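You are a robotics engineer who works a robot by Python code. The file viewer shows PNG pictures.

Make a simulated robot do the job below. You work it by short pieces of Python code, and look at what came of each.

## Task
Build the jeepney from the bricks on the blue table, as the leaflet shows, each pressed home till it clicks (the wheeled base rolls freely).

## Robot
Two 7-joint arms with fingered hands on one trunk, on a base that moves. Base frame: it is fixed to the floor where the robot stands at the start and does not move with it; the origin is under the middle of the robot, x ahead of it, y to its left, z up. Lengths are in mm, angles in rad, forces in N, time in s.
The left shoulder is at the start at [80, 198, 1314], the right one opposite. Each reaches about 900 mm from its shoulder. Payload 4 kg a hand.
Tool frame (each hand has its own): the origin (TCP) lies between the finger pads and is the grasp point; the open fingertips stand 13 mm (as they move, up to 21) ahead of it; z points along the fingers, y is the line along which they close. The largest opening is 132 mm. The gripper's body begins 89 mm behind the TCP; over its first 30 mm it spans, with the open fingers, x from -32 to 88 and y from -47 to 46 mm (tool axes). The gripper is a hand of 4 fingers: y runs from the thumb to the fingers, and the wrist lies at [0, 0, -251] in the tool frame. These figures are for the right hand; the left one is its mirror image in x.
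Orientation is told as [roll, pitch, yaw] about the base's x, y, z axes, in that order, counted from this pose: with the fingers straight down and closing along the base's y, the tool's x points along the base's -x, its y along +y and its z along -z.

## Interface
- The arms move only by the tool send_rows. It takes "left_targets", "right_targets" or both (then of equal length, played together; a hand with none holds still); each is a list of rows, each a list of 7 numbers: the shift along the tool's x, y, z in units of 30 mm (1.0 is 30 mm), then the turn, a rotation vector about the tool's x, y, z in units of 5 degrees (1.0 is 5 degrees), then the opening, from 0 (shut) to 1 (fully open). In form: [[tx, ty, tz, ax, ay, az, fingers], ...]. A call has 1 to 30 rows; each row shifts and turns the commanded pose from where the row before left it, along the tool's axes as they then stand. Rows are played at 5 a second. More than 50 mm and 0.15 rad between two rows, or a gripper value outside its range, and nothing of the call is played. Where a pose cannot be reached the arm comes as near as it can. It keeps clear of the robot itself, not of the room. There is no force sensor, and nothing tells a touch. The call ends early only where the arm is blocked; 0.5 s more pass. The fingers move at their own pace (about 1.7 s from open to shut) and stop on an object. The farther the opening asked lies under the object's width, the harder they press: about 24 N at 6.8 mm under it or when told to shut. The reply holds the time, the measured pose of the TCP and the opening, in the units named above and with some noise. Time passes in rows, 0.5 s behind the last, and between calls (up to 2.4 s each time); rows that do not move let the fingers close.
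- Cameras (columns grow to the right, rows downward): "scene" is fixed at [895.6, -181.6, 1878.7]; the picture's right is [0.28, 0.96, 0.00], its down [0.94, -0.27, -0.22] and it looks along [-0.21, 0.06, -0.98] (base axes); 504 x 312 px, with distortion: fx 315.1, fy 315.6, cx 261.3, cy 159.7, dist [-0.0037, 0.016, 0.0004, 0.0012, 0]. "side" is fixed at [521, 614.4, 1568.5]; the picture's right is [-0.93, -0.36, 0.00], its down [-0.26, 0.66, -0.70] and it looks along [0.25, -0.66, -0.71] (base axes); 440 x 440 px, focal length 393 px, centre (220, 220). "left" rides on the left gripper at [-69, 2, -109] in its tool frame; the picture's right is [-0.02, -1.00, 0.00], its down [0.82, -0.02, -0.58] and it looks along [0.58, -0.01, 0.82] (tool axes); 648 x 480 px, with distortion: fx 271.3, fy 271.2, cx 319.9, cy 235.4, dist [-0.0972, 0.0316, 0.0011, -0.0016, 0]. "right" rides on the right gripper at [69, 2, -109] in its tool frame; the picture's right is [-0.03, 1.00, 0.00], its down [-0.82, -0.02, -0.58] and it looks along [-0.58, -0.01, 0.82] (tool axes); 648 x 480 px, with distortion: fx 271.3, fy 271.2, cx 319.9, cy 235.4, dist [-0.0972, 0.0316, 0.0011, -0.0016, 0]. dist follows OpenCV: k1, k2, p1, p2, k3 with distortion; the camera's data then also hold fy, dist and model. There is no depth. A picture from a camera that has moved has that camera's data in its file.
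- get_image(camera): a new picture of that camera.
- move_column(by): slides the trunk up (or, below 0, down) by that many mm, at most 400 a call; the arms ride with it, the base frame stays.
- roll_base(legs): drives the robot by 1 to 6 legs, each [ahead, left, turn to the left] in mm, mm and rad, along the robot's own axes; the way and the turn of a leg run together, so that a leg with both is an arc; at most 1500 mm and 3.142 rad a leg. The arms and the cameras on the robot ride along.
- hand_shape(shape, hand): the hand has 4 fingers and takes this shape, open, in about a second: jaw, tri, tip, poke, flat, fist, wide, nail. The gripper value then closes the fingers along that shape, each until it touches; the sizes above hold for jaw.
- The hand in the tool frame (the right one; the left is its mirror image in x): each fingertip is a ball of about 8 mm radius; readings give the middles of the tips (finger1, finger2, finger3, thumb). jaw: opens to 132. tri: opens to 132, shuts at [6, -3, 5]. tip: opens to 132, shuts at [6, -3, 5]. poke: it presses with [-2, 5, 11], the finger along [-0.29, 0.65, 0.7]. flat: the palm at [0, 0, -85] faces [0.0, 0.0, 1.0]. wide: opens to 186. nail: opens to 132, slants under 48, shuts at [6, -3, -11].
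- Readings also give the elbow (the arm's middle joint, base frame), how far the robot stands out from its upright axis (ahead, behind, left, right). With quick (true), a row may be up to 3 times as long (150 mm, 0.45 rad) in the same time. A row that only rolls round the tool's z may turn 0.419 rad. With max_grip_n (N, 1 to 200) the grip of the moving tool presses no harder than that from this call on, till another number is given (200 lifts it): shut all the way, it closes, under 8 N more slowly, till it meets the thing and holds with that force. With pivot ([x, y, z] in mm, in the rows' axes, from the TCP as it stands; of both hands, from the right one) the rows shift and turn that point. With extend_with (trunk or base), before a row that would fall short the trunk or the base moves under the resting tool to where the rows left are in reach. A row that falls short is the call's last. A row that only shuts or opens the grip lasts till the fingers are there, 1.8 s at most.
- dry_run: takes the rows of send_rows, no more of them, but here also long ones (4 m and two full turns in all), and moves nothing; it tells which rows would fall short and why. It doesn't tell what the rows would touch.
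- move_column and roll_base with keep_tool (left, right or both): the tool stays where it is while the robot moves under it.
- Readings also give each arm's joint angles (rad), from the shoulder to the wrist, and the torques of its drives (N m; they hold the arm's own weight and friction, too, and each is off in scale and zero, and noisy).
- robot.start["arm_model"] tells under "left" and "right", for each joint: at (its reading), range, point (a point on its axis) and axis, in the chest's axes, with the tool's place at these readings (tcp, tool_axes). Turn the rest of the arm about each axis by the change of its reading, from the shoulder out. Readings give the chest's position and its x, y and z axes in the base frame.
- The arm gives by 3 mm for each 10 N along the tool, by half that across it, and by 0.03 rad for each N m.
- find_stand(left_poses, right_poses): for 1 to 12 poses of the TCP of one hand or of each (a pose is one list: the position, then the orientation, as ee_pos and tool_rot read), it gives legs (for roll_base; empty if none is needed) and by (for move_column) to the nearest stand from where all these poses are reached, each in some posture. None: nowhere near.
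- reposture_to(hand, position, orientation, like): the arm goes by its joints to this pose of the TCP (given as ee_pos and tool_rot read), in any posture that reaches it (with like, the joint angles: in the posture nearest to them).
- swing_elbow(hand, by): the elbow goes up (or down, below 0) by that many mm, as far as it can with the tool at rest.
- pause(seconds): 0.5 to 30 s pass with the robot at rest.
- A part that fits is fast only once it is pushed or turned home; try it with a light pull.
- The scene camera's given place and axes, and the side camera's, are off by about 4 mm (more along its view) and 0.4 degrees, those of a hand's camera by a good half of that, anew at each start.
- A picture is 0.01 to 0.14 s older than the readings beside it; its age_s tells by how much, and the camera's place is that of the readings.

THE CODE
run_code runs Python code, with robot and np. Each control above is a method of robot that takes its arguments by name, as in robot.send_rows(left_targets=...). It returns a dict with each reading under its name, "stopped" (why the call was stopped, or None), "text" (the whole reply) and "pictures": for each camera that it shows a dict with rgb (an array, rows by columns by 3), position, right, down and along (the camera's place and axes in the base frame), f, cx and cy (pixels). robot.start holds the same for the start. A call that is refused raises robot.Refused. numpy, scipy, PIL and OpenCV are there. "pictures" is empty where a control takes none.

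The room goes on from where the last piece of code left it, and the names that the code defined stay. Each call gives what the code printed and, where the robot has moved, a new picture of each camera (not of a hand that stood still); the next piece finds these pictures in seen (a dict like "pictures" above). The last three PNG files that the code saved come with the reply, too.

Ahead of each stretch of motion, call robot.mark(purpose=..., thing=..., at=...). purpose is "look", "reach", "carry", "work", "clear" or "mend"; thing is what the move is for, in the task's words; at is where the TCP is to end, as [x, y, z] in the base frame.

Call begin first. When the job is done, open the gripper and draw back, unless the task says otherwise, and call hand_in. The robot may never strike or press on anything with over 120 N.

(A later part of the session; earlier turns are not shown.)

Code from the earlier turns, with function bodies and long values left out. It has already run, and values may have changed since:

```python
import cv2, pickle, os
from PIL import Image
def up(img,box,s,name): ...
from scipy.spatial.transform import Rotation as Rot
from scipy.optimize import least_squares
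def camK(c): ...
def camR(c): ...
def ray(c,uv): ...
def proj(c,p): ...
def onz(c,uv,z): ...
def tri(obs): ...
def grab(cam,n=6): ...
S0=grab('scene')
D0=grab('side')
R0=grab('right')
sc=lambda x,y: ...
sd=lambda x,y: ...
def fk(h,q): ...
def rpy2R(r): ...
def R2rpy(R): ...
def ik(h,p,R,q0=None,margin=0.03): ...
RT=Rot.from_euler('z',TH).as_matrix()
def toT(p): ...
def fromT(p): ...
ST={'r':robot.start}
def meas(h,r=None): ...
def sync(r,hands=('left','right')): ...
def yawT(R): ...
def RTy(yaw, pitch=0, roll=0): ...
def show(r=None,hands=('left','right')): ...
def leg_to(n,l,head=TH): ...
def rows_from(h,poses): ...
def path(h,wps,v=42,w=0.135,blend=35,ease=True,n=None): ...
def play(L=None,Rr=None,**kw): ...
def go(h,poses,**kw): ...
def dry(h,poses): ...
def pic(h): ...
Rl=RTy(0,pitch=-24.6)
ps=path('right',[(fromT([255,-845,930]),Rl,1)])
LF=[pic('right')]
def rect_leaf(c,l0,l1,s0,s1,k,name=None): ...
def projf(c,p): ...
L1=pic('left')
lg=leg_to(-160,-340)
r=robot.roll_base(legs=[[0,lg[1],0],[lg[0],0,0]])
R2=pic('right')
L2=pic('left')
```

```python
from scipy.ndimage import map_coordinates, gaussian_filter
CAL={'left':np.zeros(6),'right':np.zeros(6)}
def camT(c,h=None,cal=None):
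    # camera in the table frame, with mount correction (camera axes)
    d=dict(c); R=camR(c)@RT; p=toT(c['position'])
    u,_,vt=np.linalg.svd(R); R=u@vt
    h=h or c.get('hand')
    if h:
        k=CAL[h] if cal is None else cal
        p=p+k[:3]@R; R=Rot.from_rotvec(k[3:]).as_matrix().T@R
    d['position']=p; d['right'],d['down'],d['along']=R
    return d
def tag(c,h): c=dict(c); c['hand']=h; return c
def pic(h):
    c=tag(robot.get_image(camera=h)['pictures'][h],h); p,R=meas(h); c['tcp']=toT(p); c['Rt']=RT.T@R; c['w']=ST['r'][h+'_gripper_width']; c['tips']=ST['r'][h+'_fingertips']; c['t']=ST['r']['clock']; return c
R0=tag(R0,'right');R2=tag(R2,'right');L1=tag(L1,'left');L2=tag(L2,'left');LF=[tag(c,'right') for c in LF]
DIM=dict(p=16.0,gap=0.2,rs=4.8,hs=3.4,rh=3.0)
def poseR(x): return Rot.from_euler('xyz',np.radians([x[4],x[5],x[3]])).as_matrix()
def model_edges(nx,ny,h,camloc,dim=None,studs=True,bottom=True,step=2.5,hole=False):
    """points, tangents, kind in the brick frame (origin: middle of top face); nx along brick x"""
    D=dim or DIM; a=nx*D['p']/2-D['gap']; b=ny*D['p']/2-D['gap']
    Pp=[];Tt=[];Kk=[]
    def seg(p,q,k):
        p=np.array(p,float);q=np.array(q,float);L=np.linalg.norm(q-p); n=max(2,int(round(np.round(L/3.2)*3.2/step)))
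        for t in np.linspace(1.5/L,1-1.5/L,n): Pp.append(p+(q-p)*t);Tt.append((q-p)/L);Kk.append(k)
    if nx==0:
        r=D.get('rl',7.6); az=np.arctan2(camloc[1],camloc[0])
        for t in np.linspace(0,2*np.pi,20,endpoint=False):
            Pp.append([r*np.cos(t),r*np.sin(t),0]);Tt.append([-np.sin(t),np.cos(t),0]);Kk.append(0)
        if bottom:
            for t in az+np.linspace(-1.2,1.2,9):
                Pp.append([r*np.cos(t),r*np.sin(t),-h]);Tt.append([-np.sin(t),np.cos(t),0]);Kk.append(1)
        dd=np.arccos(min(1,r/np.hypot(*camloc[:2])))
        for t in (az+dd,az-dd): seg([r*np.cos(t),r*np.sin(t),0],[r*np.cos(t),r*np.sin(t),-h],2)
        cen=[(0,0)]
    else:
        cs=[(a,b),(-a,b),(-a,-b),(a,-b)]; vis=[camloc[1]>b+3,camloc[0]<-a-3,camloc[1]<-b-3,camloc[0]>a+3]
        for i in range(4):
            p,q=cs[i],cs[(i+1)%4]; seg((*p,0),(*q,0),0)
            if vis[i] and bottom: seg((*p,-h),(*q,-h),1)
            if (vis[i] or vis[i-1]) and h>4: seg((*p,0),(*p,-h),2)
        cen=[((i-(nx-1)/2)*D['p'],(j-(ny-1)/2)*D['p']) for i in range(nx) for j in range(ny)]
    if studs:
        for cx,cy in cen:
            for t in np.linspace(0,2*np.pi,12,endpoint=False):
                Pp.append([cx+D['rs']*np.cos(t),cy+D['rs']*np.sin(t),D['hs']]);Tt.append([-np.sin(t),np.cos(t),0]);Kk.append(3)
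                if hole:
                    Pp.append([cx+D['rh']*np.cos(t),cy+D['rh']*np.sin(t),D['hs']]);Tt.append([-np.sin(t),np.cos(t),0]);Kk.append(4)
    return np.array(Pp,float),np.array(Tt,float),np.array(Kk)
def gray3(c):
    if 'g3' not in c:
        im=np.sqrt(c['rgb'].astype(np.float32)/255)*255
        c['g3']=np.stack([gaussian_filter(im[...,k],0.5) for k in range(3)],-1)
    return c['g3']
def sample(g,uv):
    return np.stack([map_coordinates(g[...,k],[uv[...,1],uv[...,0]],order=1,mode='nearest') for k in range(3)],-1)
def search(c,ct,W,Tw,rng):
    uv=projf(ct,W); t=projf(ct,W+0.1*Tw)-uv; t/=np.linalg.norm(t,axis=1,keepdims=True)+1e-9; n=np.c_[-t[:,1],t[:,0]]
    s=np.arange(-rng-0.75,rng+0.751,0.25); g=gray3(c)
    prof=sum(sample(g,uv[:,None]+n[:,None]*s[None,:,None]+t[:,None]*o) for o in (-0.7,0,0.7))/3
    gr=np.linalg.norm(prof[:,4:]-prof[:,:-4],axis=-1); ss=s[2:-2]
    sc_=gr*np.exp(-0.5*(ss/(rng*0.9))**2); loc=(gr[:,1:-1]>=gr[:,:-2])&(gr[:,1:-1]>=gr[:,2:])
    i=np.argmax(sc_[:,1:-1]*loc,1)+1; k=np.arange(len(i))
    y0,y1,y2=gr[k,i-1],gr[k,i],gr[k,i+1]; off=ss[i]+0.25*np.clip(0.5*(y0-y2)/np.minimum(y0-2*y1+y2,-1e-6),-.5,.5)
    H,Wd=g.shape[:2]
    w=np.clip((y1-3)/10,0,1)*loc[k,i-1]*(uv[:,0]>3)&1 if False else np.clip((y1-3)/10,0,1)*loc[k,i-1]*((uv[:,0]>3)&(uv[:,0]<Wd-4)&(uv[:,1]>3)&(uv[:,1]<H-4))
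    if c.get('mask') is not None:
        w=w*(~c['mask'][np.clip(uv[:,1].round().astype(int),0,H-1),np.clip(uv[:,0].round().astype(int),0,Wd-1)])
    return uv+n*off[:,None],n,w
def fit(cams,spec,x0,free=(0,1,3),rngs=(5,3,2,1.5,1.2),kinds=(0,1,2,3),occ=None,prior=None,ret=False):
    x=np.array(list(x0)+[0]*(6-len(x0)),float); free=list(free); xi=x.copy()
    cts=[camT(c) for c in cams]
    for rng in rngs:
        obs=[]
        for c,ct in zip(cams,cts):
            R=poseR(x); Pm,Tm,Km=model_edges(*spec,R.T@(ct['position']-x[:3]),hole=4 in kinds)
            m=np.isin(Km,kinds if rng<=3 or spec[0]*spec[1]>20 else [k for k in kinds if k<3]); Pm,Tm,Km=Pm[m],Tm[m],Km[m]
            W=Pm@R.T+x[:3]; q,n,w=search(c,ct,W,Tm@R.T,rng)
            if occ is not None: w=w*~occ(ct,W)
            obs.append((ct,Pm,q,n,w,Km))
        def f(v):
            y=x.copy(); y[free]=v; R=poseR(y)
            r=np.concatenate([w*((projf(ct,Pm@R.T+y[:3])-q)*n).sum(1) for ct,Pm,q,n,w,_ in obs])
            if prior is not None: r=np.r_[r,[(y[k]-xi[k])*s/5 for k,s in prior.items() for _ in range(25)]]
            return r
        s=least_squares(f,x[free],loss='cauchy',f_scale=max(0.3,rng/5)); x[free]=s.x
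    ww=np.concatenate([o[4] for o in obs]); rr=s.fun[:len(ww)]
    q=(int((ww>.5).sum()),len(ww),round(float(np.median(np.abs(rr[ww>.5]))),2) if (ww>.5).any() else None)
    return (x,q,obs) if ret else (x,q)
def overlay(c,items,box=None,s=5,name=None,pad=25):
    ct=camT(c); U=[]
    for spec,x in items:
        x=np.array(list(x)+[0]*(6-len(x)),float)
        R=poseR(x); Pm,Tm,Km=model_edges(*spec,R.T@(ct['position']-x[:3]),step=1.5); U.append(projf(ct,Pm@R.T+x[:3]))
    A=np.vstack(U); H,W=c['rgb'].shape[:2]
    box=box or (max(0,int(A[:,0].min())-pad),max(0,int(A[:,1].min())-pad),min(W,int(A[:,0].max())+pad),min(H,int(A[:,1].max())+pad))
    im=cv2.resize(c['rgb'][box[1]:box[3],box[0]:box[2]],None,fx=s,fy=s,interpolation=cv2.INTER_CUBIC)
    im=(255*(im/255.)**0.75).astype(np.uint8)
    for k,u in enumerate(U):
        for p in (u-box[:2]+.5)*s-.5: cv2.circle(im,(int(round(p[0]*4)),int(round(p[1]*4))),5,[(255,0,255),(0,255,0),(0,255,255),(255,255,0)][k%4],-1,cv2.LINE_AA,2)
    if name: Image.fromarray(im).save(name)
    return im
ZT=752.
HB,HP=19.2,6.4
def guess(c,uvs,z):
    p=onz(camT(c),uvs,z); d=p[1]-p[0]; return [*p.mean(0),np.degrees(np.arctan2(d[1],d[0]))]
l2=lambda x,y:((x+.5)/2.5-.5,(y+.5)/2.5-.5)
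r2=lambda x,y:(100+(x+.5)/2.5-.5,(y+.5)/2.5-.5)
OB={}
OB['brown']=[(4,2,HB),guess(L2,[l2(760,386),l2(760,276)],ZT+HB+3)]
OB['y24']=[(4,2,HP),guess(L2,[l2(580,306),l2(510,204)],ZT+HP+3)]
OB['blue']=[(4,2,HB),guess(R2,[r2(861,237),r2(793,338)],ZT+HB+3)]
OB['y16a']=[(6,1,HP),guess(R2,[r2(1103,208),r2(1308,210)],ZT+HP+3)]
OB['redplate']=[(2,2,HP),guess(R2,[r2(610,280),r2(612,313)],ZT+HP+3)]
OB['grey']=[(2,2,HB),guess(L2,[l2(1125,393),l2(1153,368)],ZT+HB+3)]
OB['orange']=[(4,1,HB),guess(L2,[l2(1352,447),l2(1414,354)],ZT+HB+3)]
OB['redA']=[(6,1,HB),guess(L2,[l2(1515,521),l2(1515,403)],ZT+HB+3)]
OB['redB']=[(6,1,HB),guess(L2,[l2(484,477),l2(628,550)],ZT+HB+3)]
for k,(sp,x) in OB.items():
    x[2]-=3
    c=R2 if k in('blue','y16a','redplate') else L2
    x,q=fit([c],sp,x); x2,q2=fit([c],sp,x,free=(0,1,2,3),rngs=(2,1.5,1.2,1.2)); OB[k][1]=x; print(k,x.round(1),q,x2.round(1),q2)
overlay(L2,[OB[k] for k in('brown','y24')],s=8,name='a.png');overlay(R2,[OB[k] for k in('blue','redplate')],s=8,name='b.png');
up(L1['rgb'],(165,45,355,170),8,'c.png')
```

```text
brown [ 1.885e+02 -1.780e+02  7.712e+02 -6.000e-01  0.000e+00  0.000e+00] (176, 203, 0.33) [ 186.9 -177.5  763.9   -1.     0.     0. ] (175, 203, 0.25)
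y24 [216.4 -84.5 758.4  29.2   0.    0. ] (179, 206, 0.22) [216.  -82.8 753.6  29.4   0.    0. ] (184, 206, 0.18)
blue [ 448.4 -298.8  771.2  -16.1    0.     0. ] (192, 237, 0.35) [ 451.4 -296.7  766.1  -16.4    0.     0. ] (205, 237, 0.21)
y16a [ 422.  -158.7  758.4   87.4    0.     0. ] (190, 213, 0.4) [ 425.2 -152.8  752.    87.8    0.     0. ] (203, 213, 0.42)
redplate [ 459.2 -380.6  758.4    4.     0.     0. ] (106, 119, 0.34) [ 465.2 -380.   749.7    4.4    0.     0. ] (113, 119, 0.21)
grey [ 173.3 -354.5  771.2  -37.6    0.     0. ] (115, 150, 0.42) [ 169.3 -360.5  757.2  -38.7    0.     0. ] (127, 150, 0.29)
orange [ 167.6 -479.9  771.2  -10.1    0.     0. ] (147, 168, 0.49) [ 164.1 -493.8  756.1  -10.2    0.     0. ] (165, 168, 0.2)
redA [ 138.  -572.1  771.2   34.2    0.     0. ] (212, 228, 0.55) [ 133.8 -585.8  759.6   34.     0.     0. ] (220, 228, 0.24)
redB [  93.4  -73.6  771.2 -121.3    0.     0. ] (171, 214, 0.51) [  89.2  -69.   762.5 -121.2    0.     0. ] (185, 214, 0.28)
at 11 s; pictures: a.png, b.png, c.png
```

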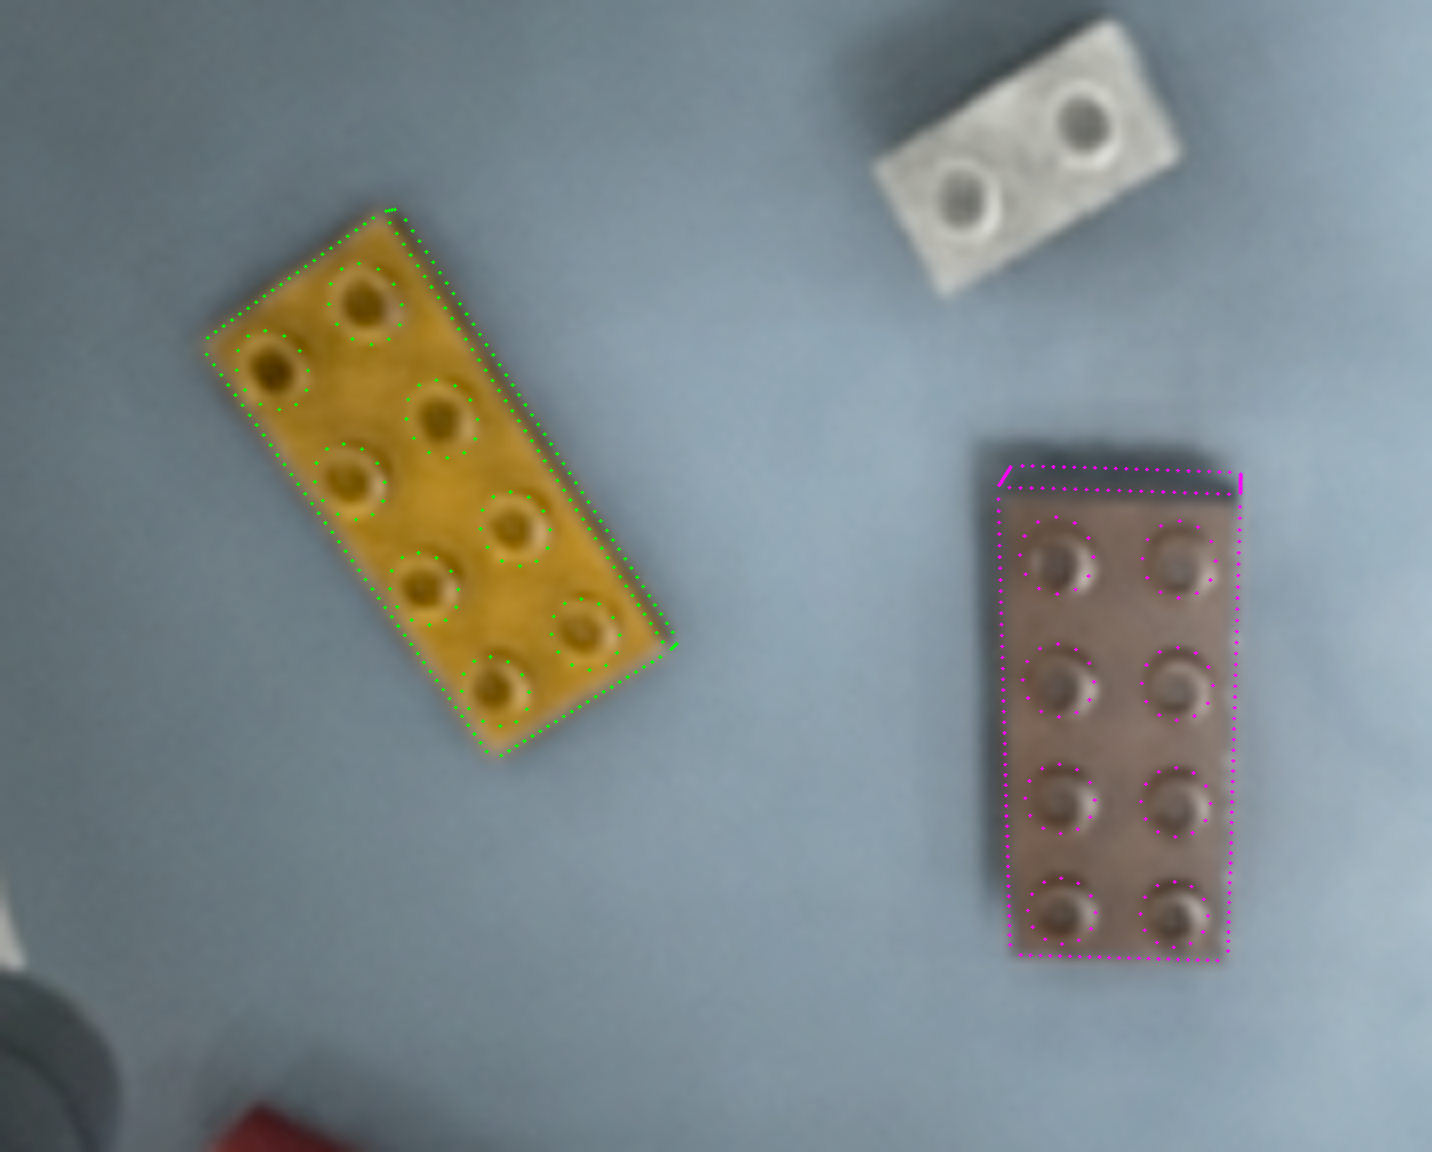

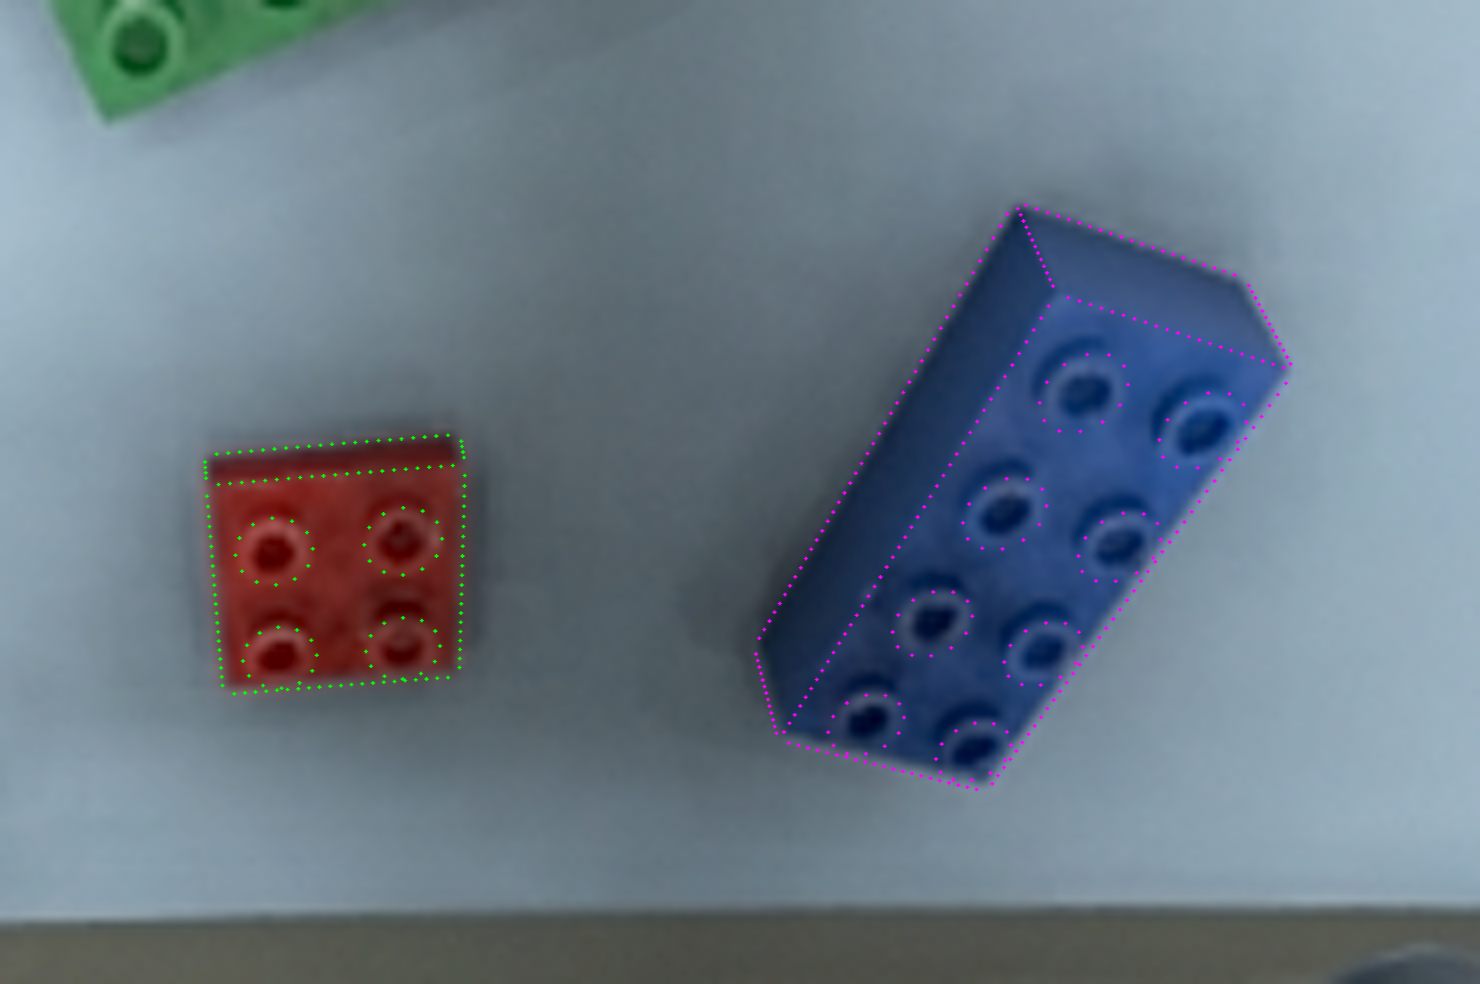

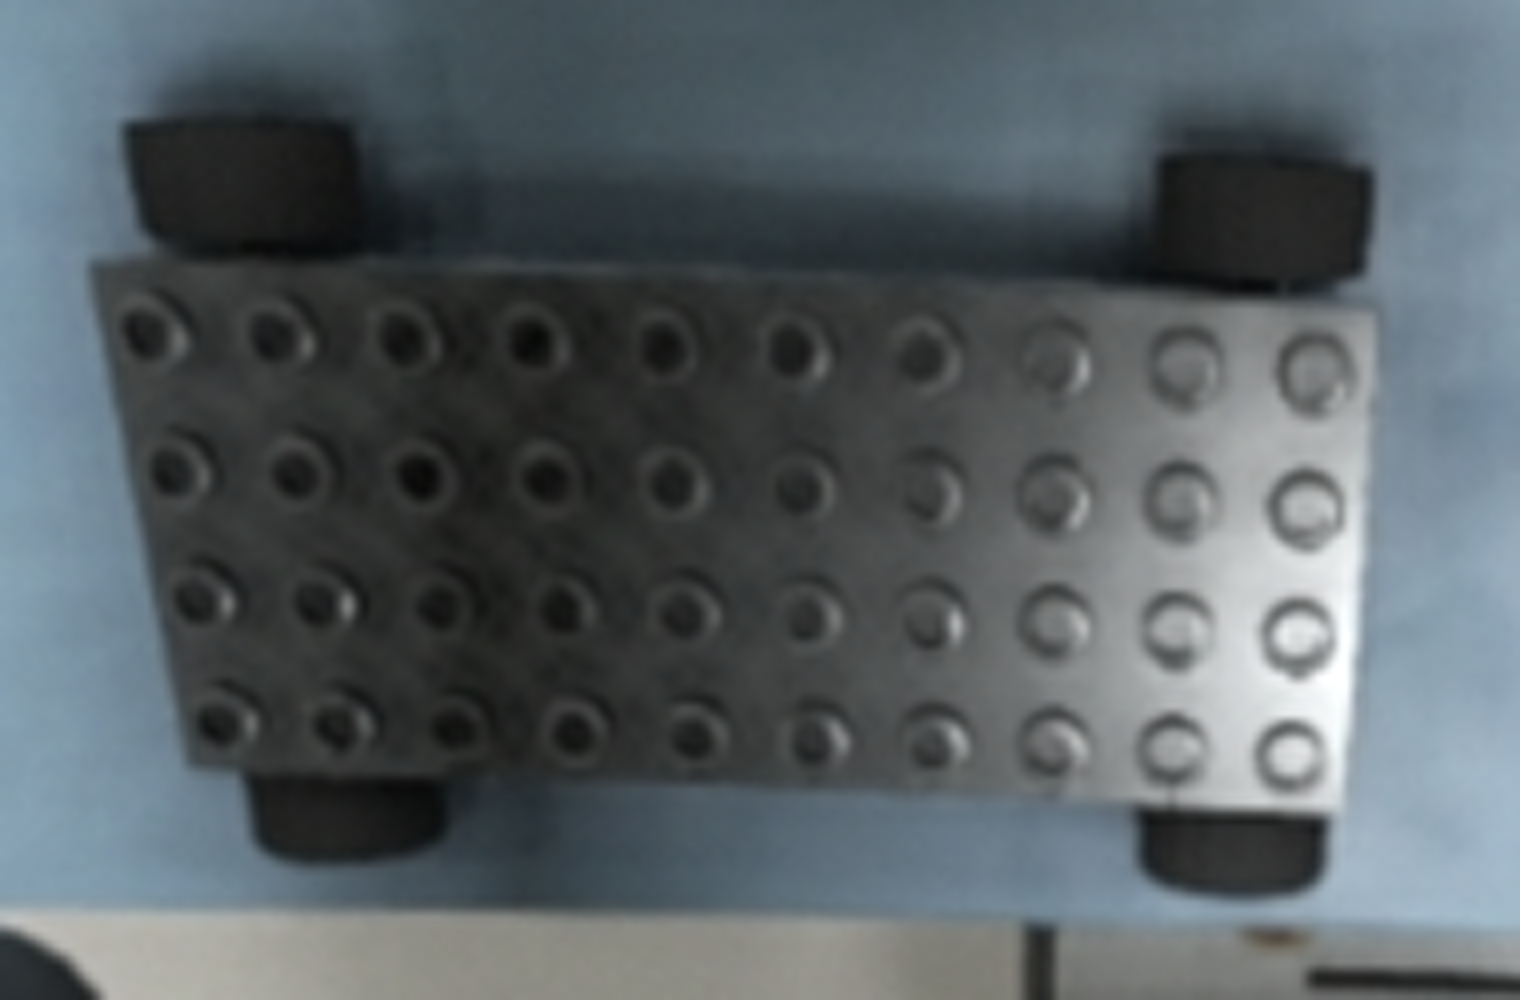

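```python
np.set_printoptions(suppress=True,precision=2,linewidth=160)
def toolcam(h):
    s=1 if h=='right' else -1
    c=dict(R2); c['position']=np.array([69.*s,2,-109]); 
    if h=='right': R=np.array([[-.0262,.9997,0],[-.8164,-.0227,-.577],[-.5769,-.0134,.8167]])
    else: R=np.array([[-.0267,-.9997,0],[.8157,-.0218,-.578],[.5778,-.0155,.8161]])
    c['right'],c['down'],c['along']=R; return c
def fmask(c,grow=0):
    h=c['hand']; tc=toolcam(h); m=np.zeros((480,648),np.uint8); m[385:]=1
    tips=c.get('tips') or robot.start[h+'_fingertips']
    for t in tips:
        t=np.array(t); sy=np.sign(t[1]+(3 if abs(t[1])<6 else 0)) ; b=np.array([np.sign(t[0])*18,sy*24,-82.])
        mid=(t+b)/2+[0,sy*(3 if abs(t[1])>60 else 12),0]
        for p,q,r0,r1 in ((t,mid,8.5,12),(mid,b,12,15)):
            for u in np.linspace(0,1,14):
                x=p+(q-p)*u; r=r0+(r1-r0)*u+grow
                d=x-tc['position']; d/=np.linalg.norm(d); e1=np.cross(d,[0,1,0.01]);e1/=np.linalg.norm(e1);e2=np.cross(d,e1)
                a=np.linspace(0,6.283,16)[:,None]; cv2.fillConvexPoly(m,projf(tc,x+r*(np.cos(a)*e1+np.sin(a)*e2)).round().astype(np.int32),1)
    return m>0
VIEWS={'R0':R0,'R2':R2,'LF0':LF[0],'LF1':LF[1],'L1':L1,'L2':L2}
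for c in VIEWS.values(): c['mask']=fmask(c,1)
im=np.hstack([np.where(c['mask'][...,None],c['rgb']//2+np.array([100,0,0],np.uint8),c['rgb']) for c in (R2,L2)]);Image.fromarray(im).save('a.png')
l1=lambda x,y:(165+(x+.5)/8-.5,45+(y+.5)/8-.5)
OB['base']=[(10,4,12.),guess(L1,[l1(190,538),l1(1300,573)],783)]
OB['base'][1][2]=780
OB['base'][1],q=fit([L1],*OB['base'],kinds=(0,3));print(OB['base'],q)
OB['pink']=[(2,2,HB),guess(L1,[(393,116),(405,102)],ZT+HB)]; OB['pink'][1],q=fit([L1],*OB['pink']); print(OB['pink'],q)
OB['green1']=[(4,4,HP),[358,-391,758,20]]; OB['green1'][1],q=fit([R2],*OB['green1'],rngs=(8,5,3,2,1.5));print(OB['green1'],q)
OB['y16b']=[(6,1,HP),[158,-674,758,34]]; OB['y16b'][1],q=fit([L1],*OB['y16b'],rngs=(8,5,3,2,1.5));print(OB['y16b'],q)
USE={'brown':['L2'],'y24':['L2'],'blue':['R2','LF1'],'y16a':['R2'],'redplate':['R2'],'grey':['L2','R0'],'orange':['L2','L1','R0'],'redA':['L2','L1','R0'],'redB':['L2','L1'],'base':['L1','L2','R0'],'pink':['L1','R0'],'green1':['R2','LF1'],'y16b':['L1']}
for k,vs in USE.items():
    for v in vs:
        x,q=fit([VIEWS[v]],*OB[k],kinds=(0,3) if k=='base' else (0,1,2,3),rngs=(5,3,2,1.5)); print(k,v,x[:4],q)
```

```text
[(10, 4, 12.0), array([  70.2 , -346.54,  780.  ,  -91.13,    0.  ,    0.  ])] (510, 660, 0.25)
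[(2, 2, 19.2), array([  75.81, -495.  ,  771.2 ,  -35.4 ,    0.  ,    0.  ])] (110, 129, 0.23)
[(4, 4, 6.4), array([ 359.8 , -390.76,  758.  ,   22.41,    0.  ,    0.  ])] (125, 328, 0.44)
[(6, 1, 6.4), array([ 157.22, -676.03,  758.  ,   39.56,    0.  ,    0.  ])] (145, 213, 0.56)
brown L2 [ 188.54 -177.89  771.2    -0.7 ] (183, 203, 0.41)
y24 L2 [216.4  -84.48 758.4   29.26] (190, 206, 0.23)
blue R2 [ 448.39 -298.89  771.2   -16.17] (205, 237, 0.38)
blue LF1 [ 448.6  -298.9   771.2   -16.43] (180, 237, 0.3)
y16a R2 [ 421.99 -158.75  758.4    87.39] (201, 213, 0.44)
redplate R2 [ 459.15 -380.63  758.4     4.23] (110, 119, 0.38)
grey L2 [ 173.76 -353.38  771.2   -38.66] (127, 150, 0.56)
grey R0 [ 166.21 -356.13  771.2   -35.97] (86, 150, 0.38)
orange L2 [ 167.57 -479.87  771.2   -10.13] (163, 168, 0.54)
orange L1 [ 168.14 -482.19  771.2    -8.41] (74, 168, 0.3)
orange R0 [ 162.96 -483.99  771.2    -8.24] (161, 168, 0.41)
redA L2 [ 138.03 -572.12  771.2    34.22] (222, 228, 0.59)
redA L1 [ 137.99 -573.51  771.2    34.31] (179, 228, 0.33)
redA R0 [ 131.94 -575.68  771.2    34.2 ] (226, 228, 0.38)
redB L2 [  94.73  -71.24  771.2  -120.65] (174, 214, 0.47)
redB L1 [  92.99  -74.26  771.2  -120.25] (107, 228, 0.5)
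base L1 [  70.26 -346.56  780.    -91.13] (568, 660, 0.31)
base L2 [  69.47 -345.42  780.    -92.1 ] (352, 660, 0.45)
base R0 [  70.85 -344.72  780.    -92.08] (161, 660, 0.37)
pink L1 [  75.83 -494.98  771.2   -35.31] (116, 129, 0.26)
pink R0 [  71.88 -496.11  771.2   -36.7 ] (145, 150, 0.28)
green1 R2 [ 359.8  -390.76  758.     22.41] (125, 328, 0.44)
green1 LF1 [ 360.58 -391.6   758.     22.3 ] (308, 357, 0.39)
y16b L1 [ 157.27 -675.99  758.     39.56] (143, 213, 0.56)
at 11 s; pictures: a.png
```

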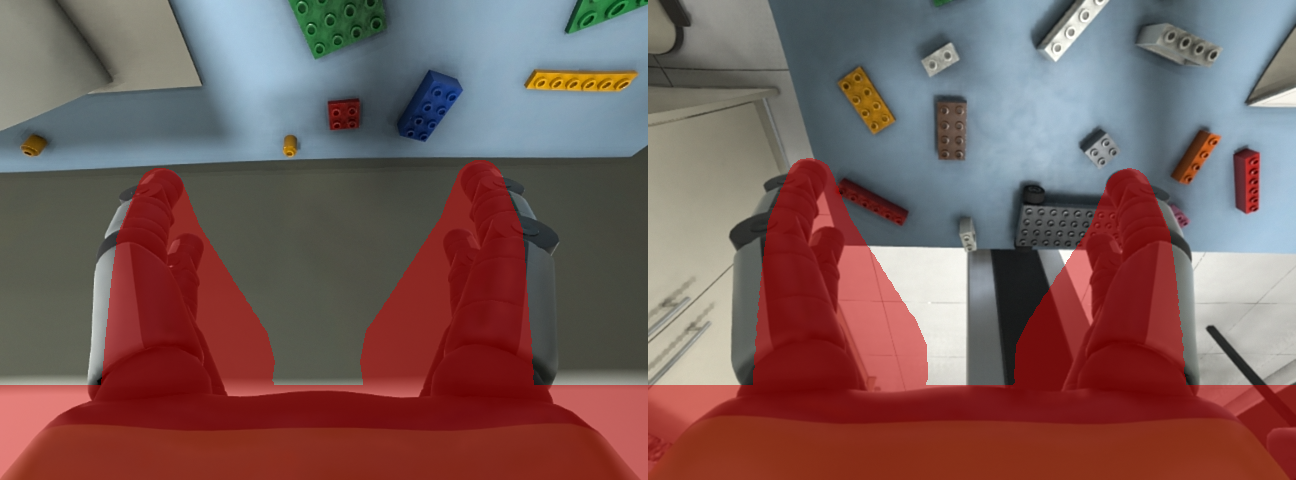

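```python
def fmask(c,grow=0):
    h=c['hand']; tc=toolcam(h); m=np.zeros((480,648),np.uint8); m[385:]=1
    tips=c.get('tips') or robot.start[h+'_fingertips']
    for t,sy in zip(tips,(1,1,-1,-1)):
        t=np.array(t); b=np.array([np.sign(t[0])*18,sy*35,-82.])
        mid=(t+b)/2+[0,sy*(2 if abs(t[1])>60 else 8),0]
        for p,q,r0,r1 in ((t,mid,8.5,12),(mid,b,12,12)):
            for u in np.linspace(0,1,14):
                x=p+(q-p)*u; r=r0+(r1-r0)*u+grow
                d=x-tc['position']; d/=np.linalg.norm(d); e1=np.cross(d,[0,1,0.01]);e1/=np.linalg.norm(e1);e2=np.cross(d,e1)
                a=np.linspace(0,6.283,16)[:,None]; cv2.fillConvexPoly(m,projf(tc,x+r*(np.cos(a)*e1+np.sin(a)*e2)).round().astype(np.int32),1)
    return m>0
for c in VIEWS.values(): c['mask']=fmask(c,1)
HBASE=28.
def bundle(USE,VIEWS,fixp=None,sig=(0.4,0.001),verbose=True):
    global ZT,HBASE
    names=list(USE); vs=sorted({v for u in USE.values() for v in u}); obs=[]
    for k in names:
        for v in USE[k]:
            x,q,o=fit([VIEWS[v]],*OB[k],free=(0,1,2,3),kinds=(0,3) if k.startswith('base') else (0,1,2,3),rngs=(4,2.5,1.5,1.2),ret=True,prior={2:0.3})
            obs.append((k,v)+o[0][1:])
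    p0=DIM['p']
    z0=np.r_[ZT,1.0,HBASE,CAL['left'],CAL['right'],np.concatenate([OB[k][1][[0,1,3]] for k in names]),np.zeros(6*len(vs))]
    no=15+3*len(names)
    def f(z):
        r=[];cts={}
        for i,v in enumerate(vs):
            c=VIEWS[v]; k=(z[3:9] if c['hand']=='left' else z[9:15])+z[no+6*i:no+6*i+6]; cts[v]=camT(c,cal=k)
        for k,v,Pm,q,n,w,Km in obs:
            i=names.index(k); o=z[15+3*i:18+3*i]; hh=z[2] if k.startswith('base') else OB[k][0][2]*z[1]
            W=(Pm*z[1])@poseR([0,0,0,o[2],0,0]).T+[o[0],o[1],z[0]+hh]
            r.append(0.6*w*((projf(cts[v],W)-q)*n).sum(1))
        r=np.concatenate(r); r=np.sign(r)*np.sqrt(0.09*np.log1p(r*r/0.09))*1.6
        sg=np.r_[[2.]*3,[.004]*3]
        return np.r_[r,z[3:9]/sg,z[9:15]/sg,z[no:]/np.tile(np.r_[[sig[0]]*3,[sig[1]]*3],len(vs)),[(z[1]*p0-fixp)*1e3] if fixp else []]
    s=least_squares(f,z0,x_scale='jac',max_nfev=25); z=s.x; sd=np.sqrt(np.diag(np.linalg.pinv(s.jac.T@s.jac)))
    if verbose: print('ZT',z[0].round(2),sd[0].round(2),'pitch',(z[1]*p0).round(3),(sd[1]*p0).round(3),'hbase',z[2].round(2),sd[2].round(2),'\nL',z[3:6],np.degrees(z[6:9]),sd[3:6],'\nR',z[9:12],np.degrees(z[12:15]),sd[9:12],'cost',s.cost)
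    ZT=z[0];HBASE=z[2];CAL['left']=z[3:9];CAL['right']=z[9:15]
    for i,k in enumerate(names):
        o=z[15+3*i:18+3*i]; OB[k][1]=np.array([o[0],o[1],ZT+(HBASE if k.startswith('base') else OB[k][0][2]),o[2],0,0])
    return z
USE['base']=['L1','L2']; USE['grey']=['L2','R0']; USE['orange']=['L2','R0']; USE['y16b']=['L1']
import time; t=time.time()
z=bundle(USE,VIEWS); print(time.time()-t)
z=bundle(USE,VIEWS)
for k in OB: print(k,OB[k][1][:4])
```

```text
ZT 748.0 1.58 pitch 15.913 0.035 hbase 31.45 0.42 
L [-0.03 -0.34  0.16] [-0.1   0.1  -0.17] [1.54 1.42 1.57] 
R [ 0.02 -0.41 -0.89] [ 0.05 -0.23 -0.16] [1.57 1.44 1.58] cost 273.5646604136077
11.92747187614441
ZT 747.96 1.58 pitch 15.91 0.035 hbase 31.58 0.42 
L [ 0.03 -0.31  0.17] [-0.12  0.09 -0.17] [1.54 1.42 1.57] 
R [ 0.06 -0.4  -0.88] [ 0.06 -0.23 -0.15] [1.56 1.44 1.58] cost 275.7648926028734
brown [ 186.77 -177.85  767.16   -0.75]
y24 [214.95 -83.14 754.36  29.63]
blue [ 449.79 -298.17  767.16  -16.55]
y16a [ 423.1  -156.57  754.36   87.67]
redplate [ 460.99 -381.36  754.36    4.24]
grey [ 172.04 -355.41  767.16  -39.04]
orange [ 167.47 -483.61  767.16   -9.36]
redA [ 137.41 -576.4   767.16   34.51]
redB [  90.68  -71.09  767.16 -120.64]
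base [  69.63 -346.47  779.54  -91.04]
pink [  75.37 -495.89  767.16  -35.42]
green1 [ 361.04 -391.57  754.36   21.95]
y16b [ 156.95 -679.47  754.36   39.76]
at 11 s; pictures: none, as the robot has not moved
```

```python
DIM['p']=15.93
robot.mark(purpose='reach',thing='blue 2x4 brick',at=fromT([450,-298,767]).tolist())
r=robot.move_column(by=-60); sync(r); show()
ps=path('right',[(fromT([449.8,-298.2,805]),RTy(-16.5),52/132)])
print(dry('right',ps))
r=go('right',ps); show(hands=['right']); print(r['right_fingertips'],r['chest position'])
def look(h):
    c=pic(h); c['mask']=fmask(c,1); return c
c=look('right'); VIEWS['b1']=c
x,q=fit([c],*OB['blue']); print(x,q)
x2,q=fit([c],*OB['blue'],free=(0,1,2,3)); print(x2,q)
overlay(c,[(OB['blue'][0],x2)],s=7,name='a.png',pad=40);
```

```text
t 12.4 stopped None
left T [ 196.3 -193.9  908.2] rpyT [-0.   -0.06 -0.11] w 132.2 dev [0. 0. 0.] [0. 0. 0.] q [-0.168, -0.988, 1.655, 1.375, 1.915, 2.789, -2.63]
right T [ 390.7 -406.5  870.1] rpyT [  0.17 -24.81  -0.11] w 131.7 dev [0. 0. 0.] [0. 0. 0.] q [-0.356, -0.183, 0.888, 1.36, 2.318, 2.03, 1.204]
every row is in reach
right fingertips at the last pose, as now bent (base frame): [[1098.0, -70.0, 800.0], [1123.0, -95.0, 800.0], [1019.0, -200.0, 800.0], [994.0, -175.0, 800.0]]
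t 14.0 stopped None
right T [ 451.3 -298.1  803.9] rpyT [ -0.34   0.17 -16.62] w 58.0 dev [ 1.5  0.1 -1.1] [-0.28  0.26 -0.12] q [-0.433, 0.766, 0.293, 0.539, 2.498, 1.958, 1.648]
[[17.4, 36.5, 5.2], [-18.0, 36.3, 5.5], [-18.1, -35.7, 5.4], [17.7, -39.1, 4.6]] [497.7, 112.1, 1254.5]
[ 450.23 -299.01  767.16  -16.35    0.      0.  ] (161, 203, 0.38)
[ 449.77 -298.78  769.17  -16.38    0.      0.  ] (160, 203, 0.27)
at 14 s; pictures: scene, right, left, side, a.png
```

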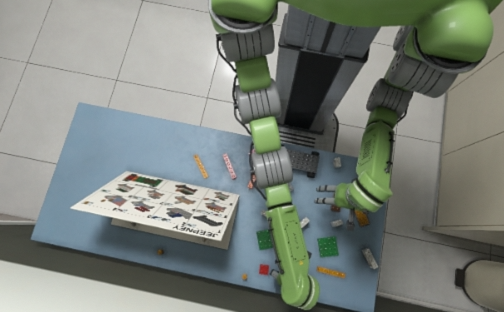

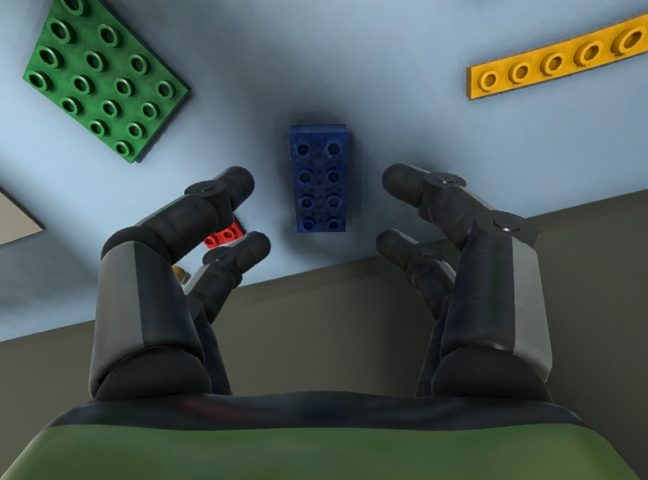

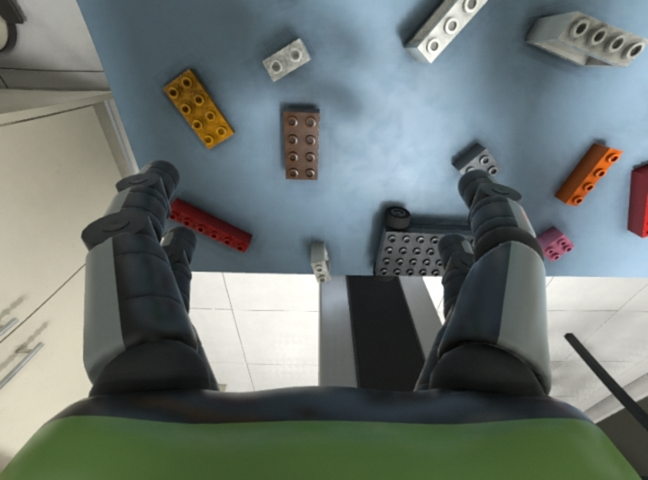

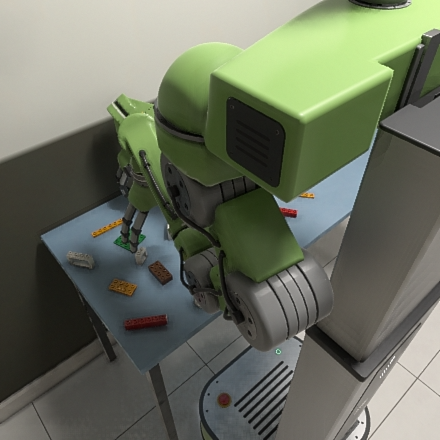

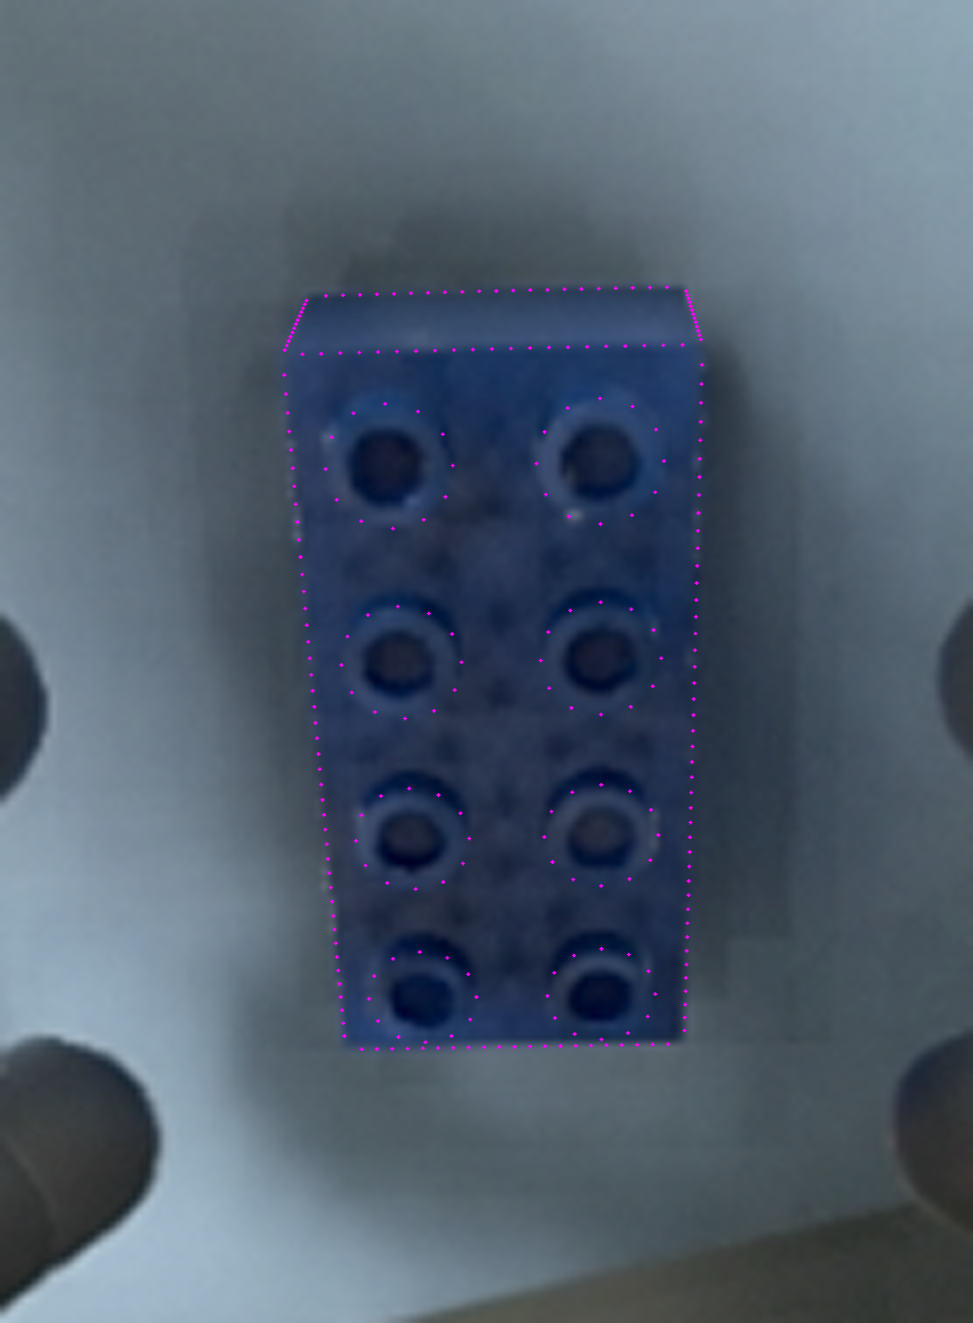

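```python
L3=look('left'); VIEWS['L3']=L3
def fitdims(c,spec,x,keys=('gap','rs','hs','rh'),fith=True,free=(0,1,2,3)):
    ct=camT(c); D=dict(DIM); x=np.array(x,float); h=spec[2]; free=list(free)
    for it in range(4):
        R=poseR(x); cl=R.T@(ct['position']-x[:3]); Pm,Tm,Km=model_edges(spec[0],spec[1],h,cl,dim=D,hole=True)
        q,n,w=search(c,ct,Pm@R.T+x[:3],Tm@R.T,1.5)
        J=[]
        for k in keys:
            D2=dict(D);D2[k]+=.01; J.append((model_edges(spec[0],spec[1],h,cl,dim=D2,hole=True)[0]-Pm)/.01)
        J.append((model_edges(spec[0],spec[1],h+.01,cl,dim=D,hole=True)[0]-Pm)/.01); J=np.array(J)
        def f(v):
            y=x.copy();y[free]=v[:len(free)]; P2=Pm+np.tensordot(v[len(free):],J,1)
            return w*((projf(ct,P2@poseR(y).T+y[:3])-q)*n).sum(1)
        s=least_squares(f,np.r_[x[free],np.zeros(len(J))],loss='cauchy',f_scale=.3); x[free]=s.x[:len(free)]
        for k,d in zip(keys,s.x[len(free):]): D[k]+=d
        h+=s.x[-1]
    return x,{k:round(float(v),2) for k,v in D.items()},round(h,2)
for k in ('green1','y16a','blue'):
    x,q=fit([c],*OB[k],free=(0,1,2,3),kinds=(0,1,2,3,4)); print(k,x,q); print(fitdims(c,OB[k][0],x))
    if k=='green1': overlay(c,[(OB[k][0],x)],s=7,name='a.png',pad=10)
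    if k=='y16a': overlay(c,[(OB[k][0],x)],s=7,name='b.png',pad=10)
```

```text
green1 [ 360.92 -391.47  757.48   22.07    0.      0.  ] (472, 549, 0.29)
(array([ 361.  , -391.5 ,  756.68,   22.13,    0.  ,    0.  ]), {'p': 15.93, 'gap': 0.3, 'rs': 4.59, 'hs': 4.18, 'rh': 2.84}, np.float64(5.76))
y16a [ 425.32 -153.62  748.92   87.49    0.      0.  ] (193, 285, 0.26)
(array([ 425.23, -153.51,  749.03,   87.58,    0.  ,    0.  ]), {'p': 15.93, 'gap': 0.15, 'rs': 4.86, 'hs': 3.07, 'rh': 3.16}, np.float64(4.78))
blue [ 449.77 -298.82  769.36  -16.39    0.      0.  ] (256, 299, 0.26)
(array([ 449.41, -298.73,  769.58,  -16.37,    0.  ,    0.  ]), {'p': 15.93, 'gap': 0.36, 'rs': 4.63, 'hs': 4.06, 'rh': 2.85}, np.float64(19.19))
at 14 s; pictures: a.png, b.png
```

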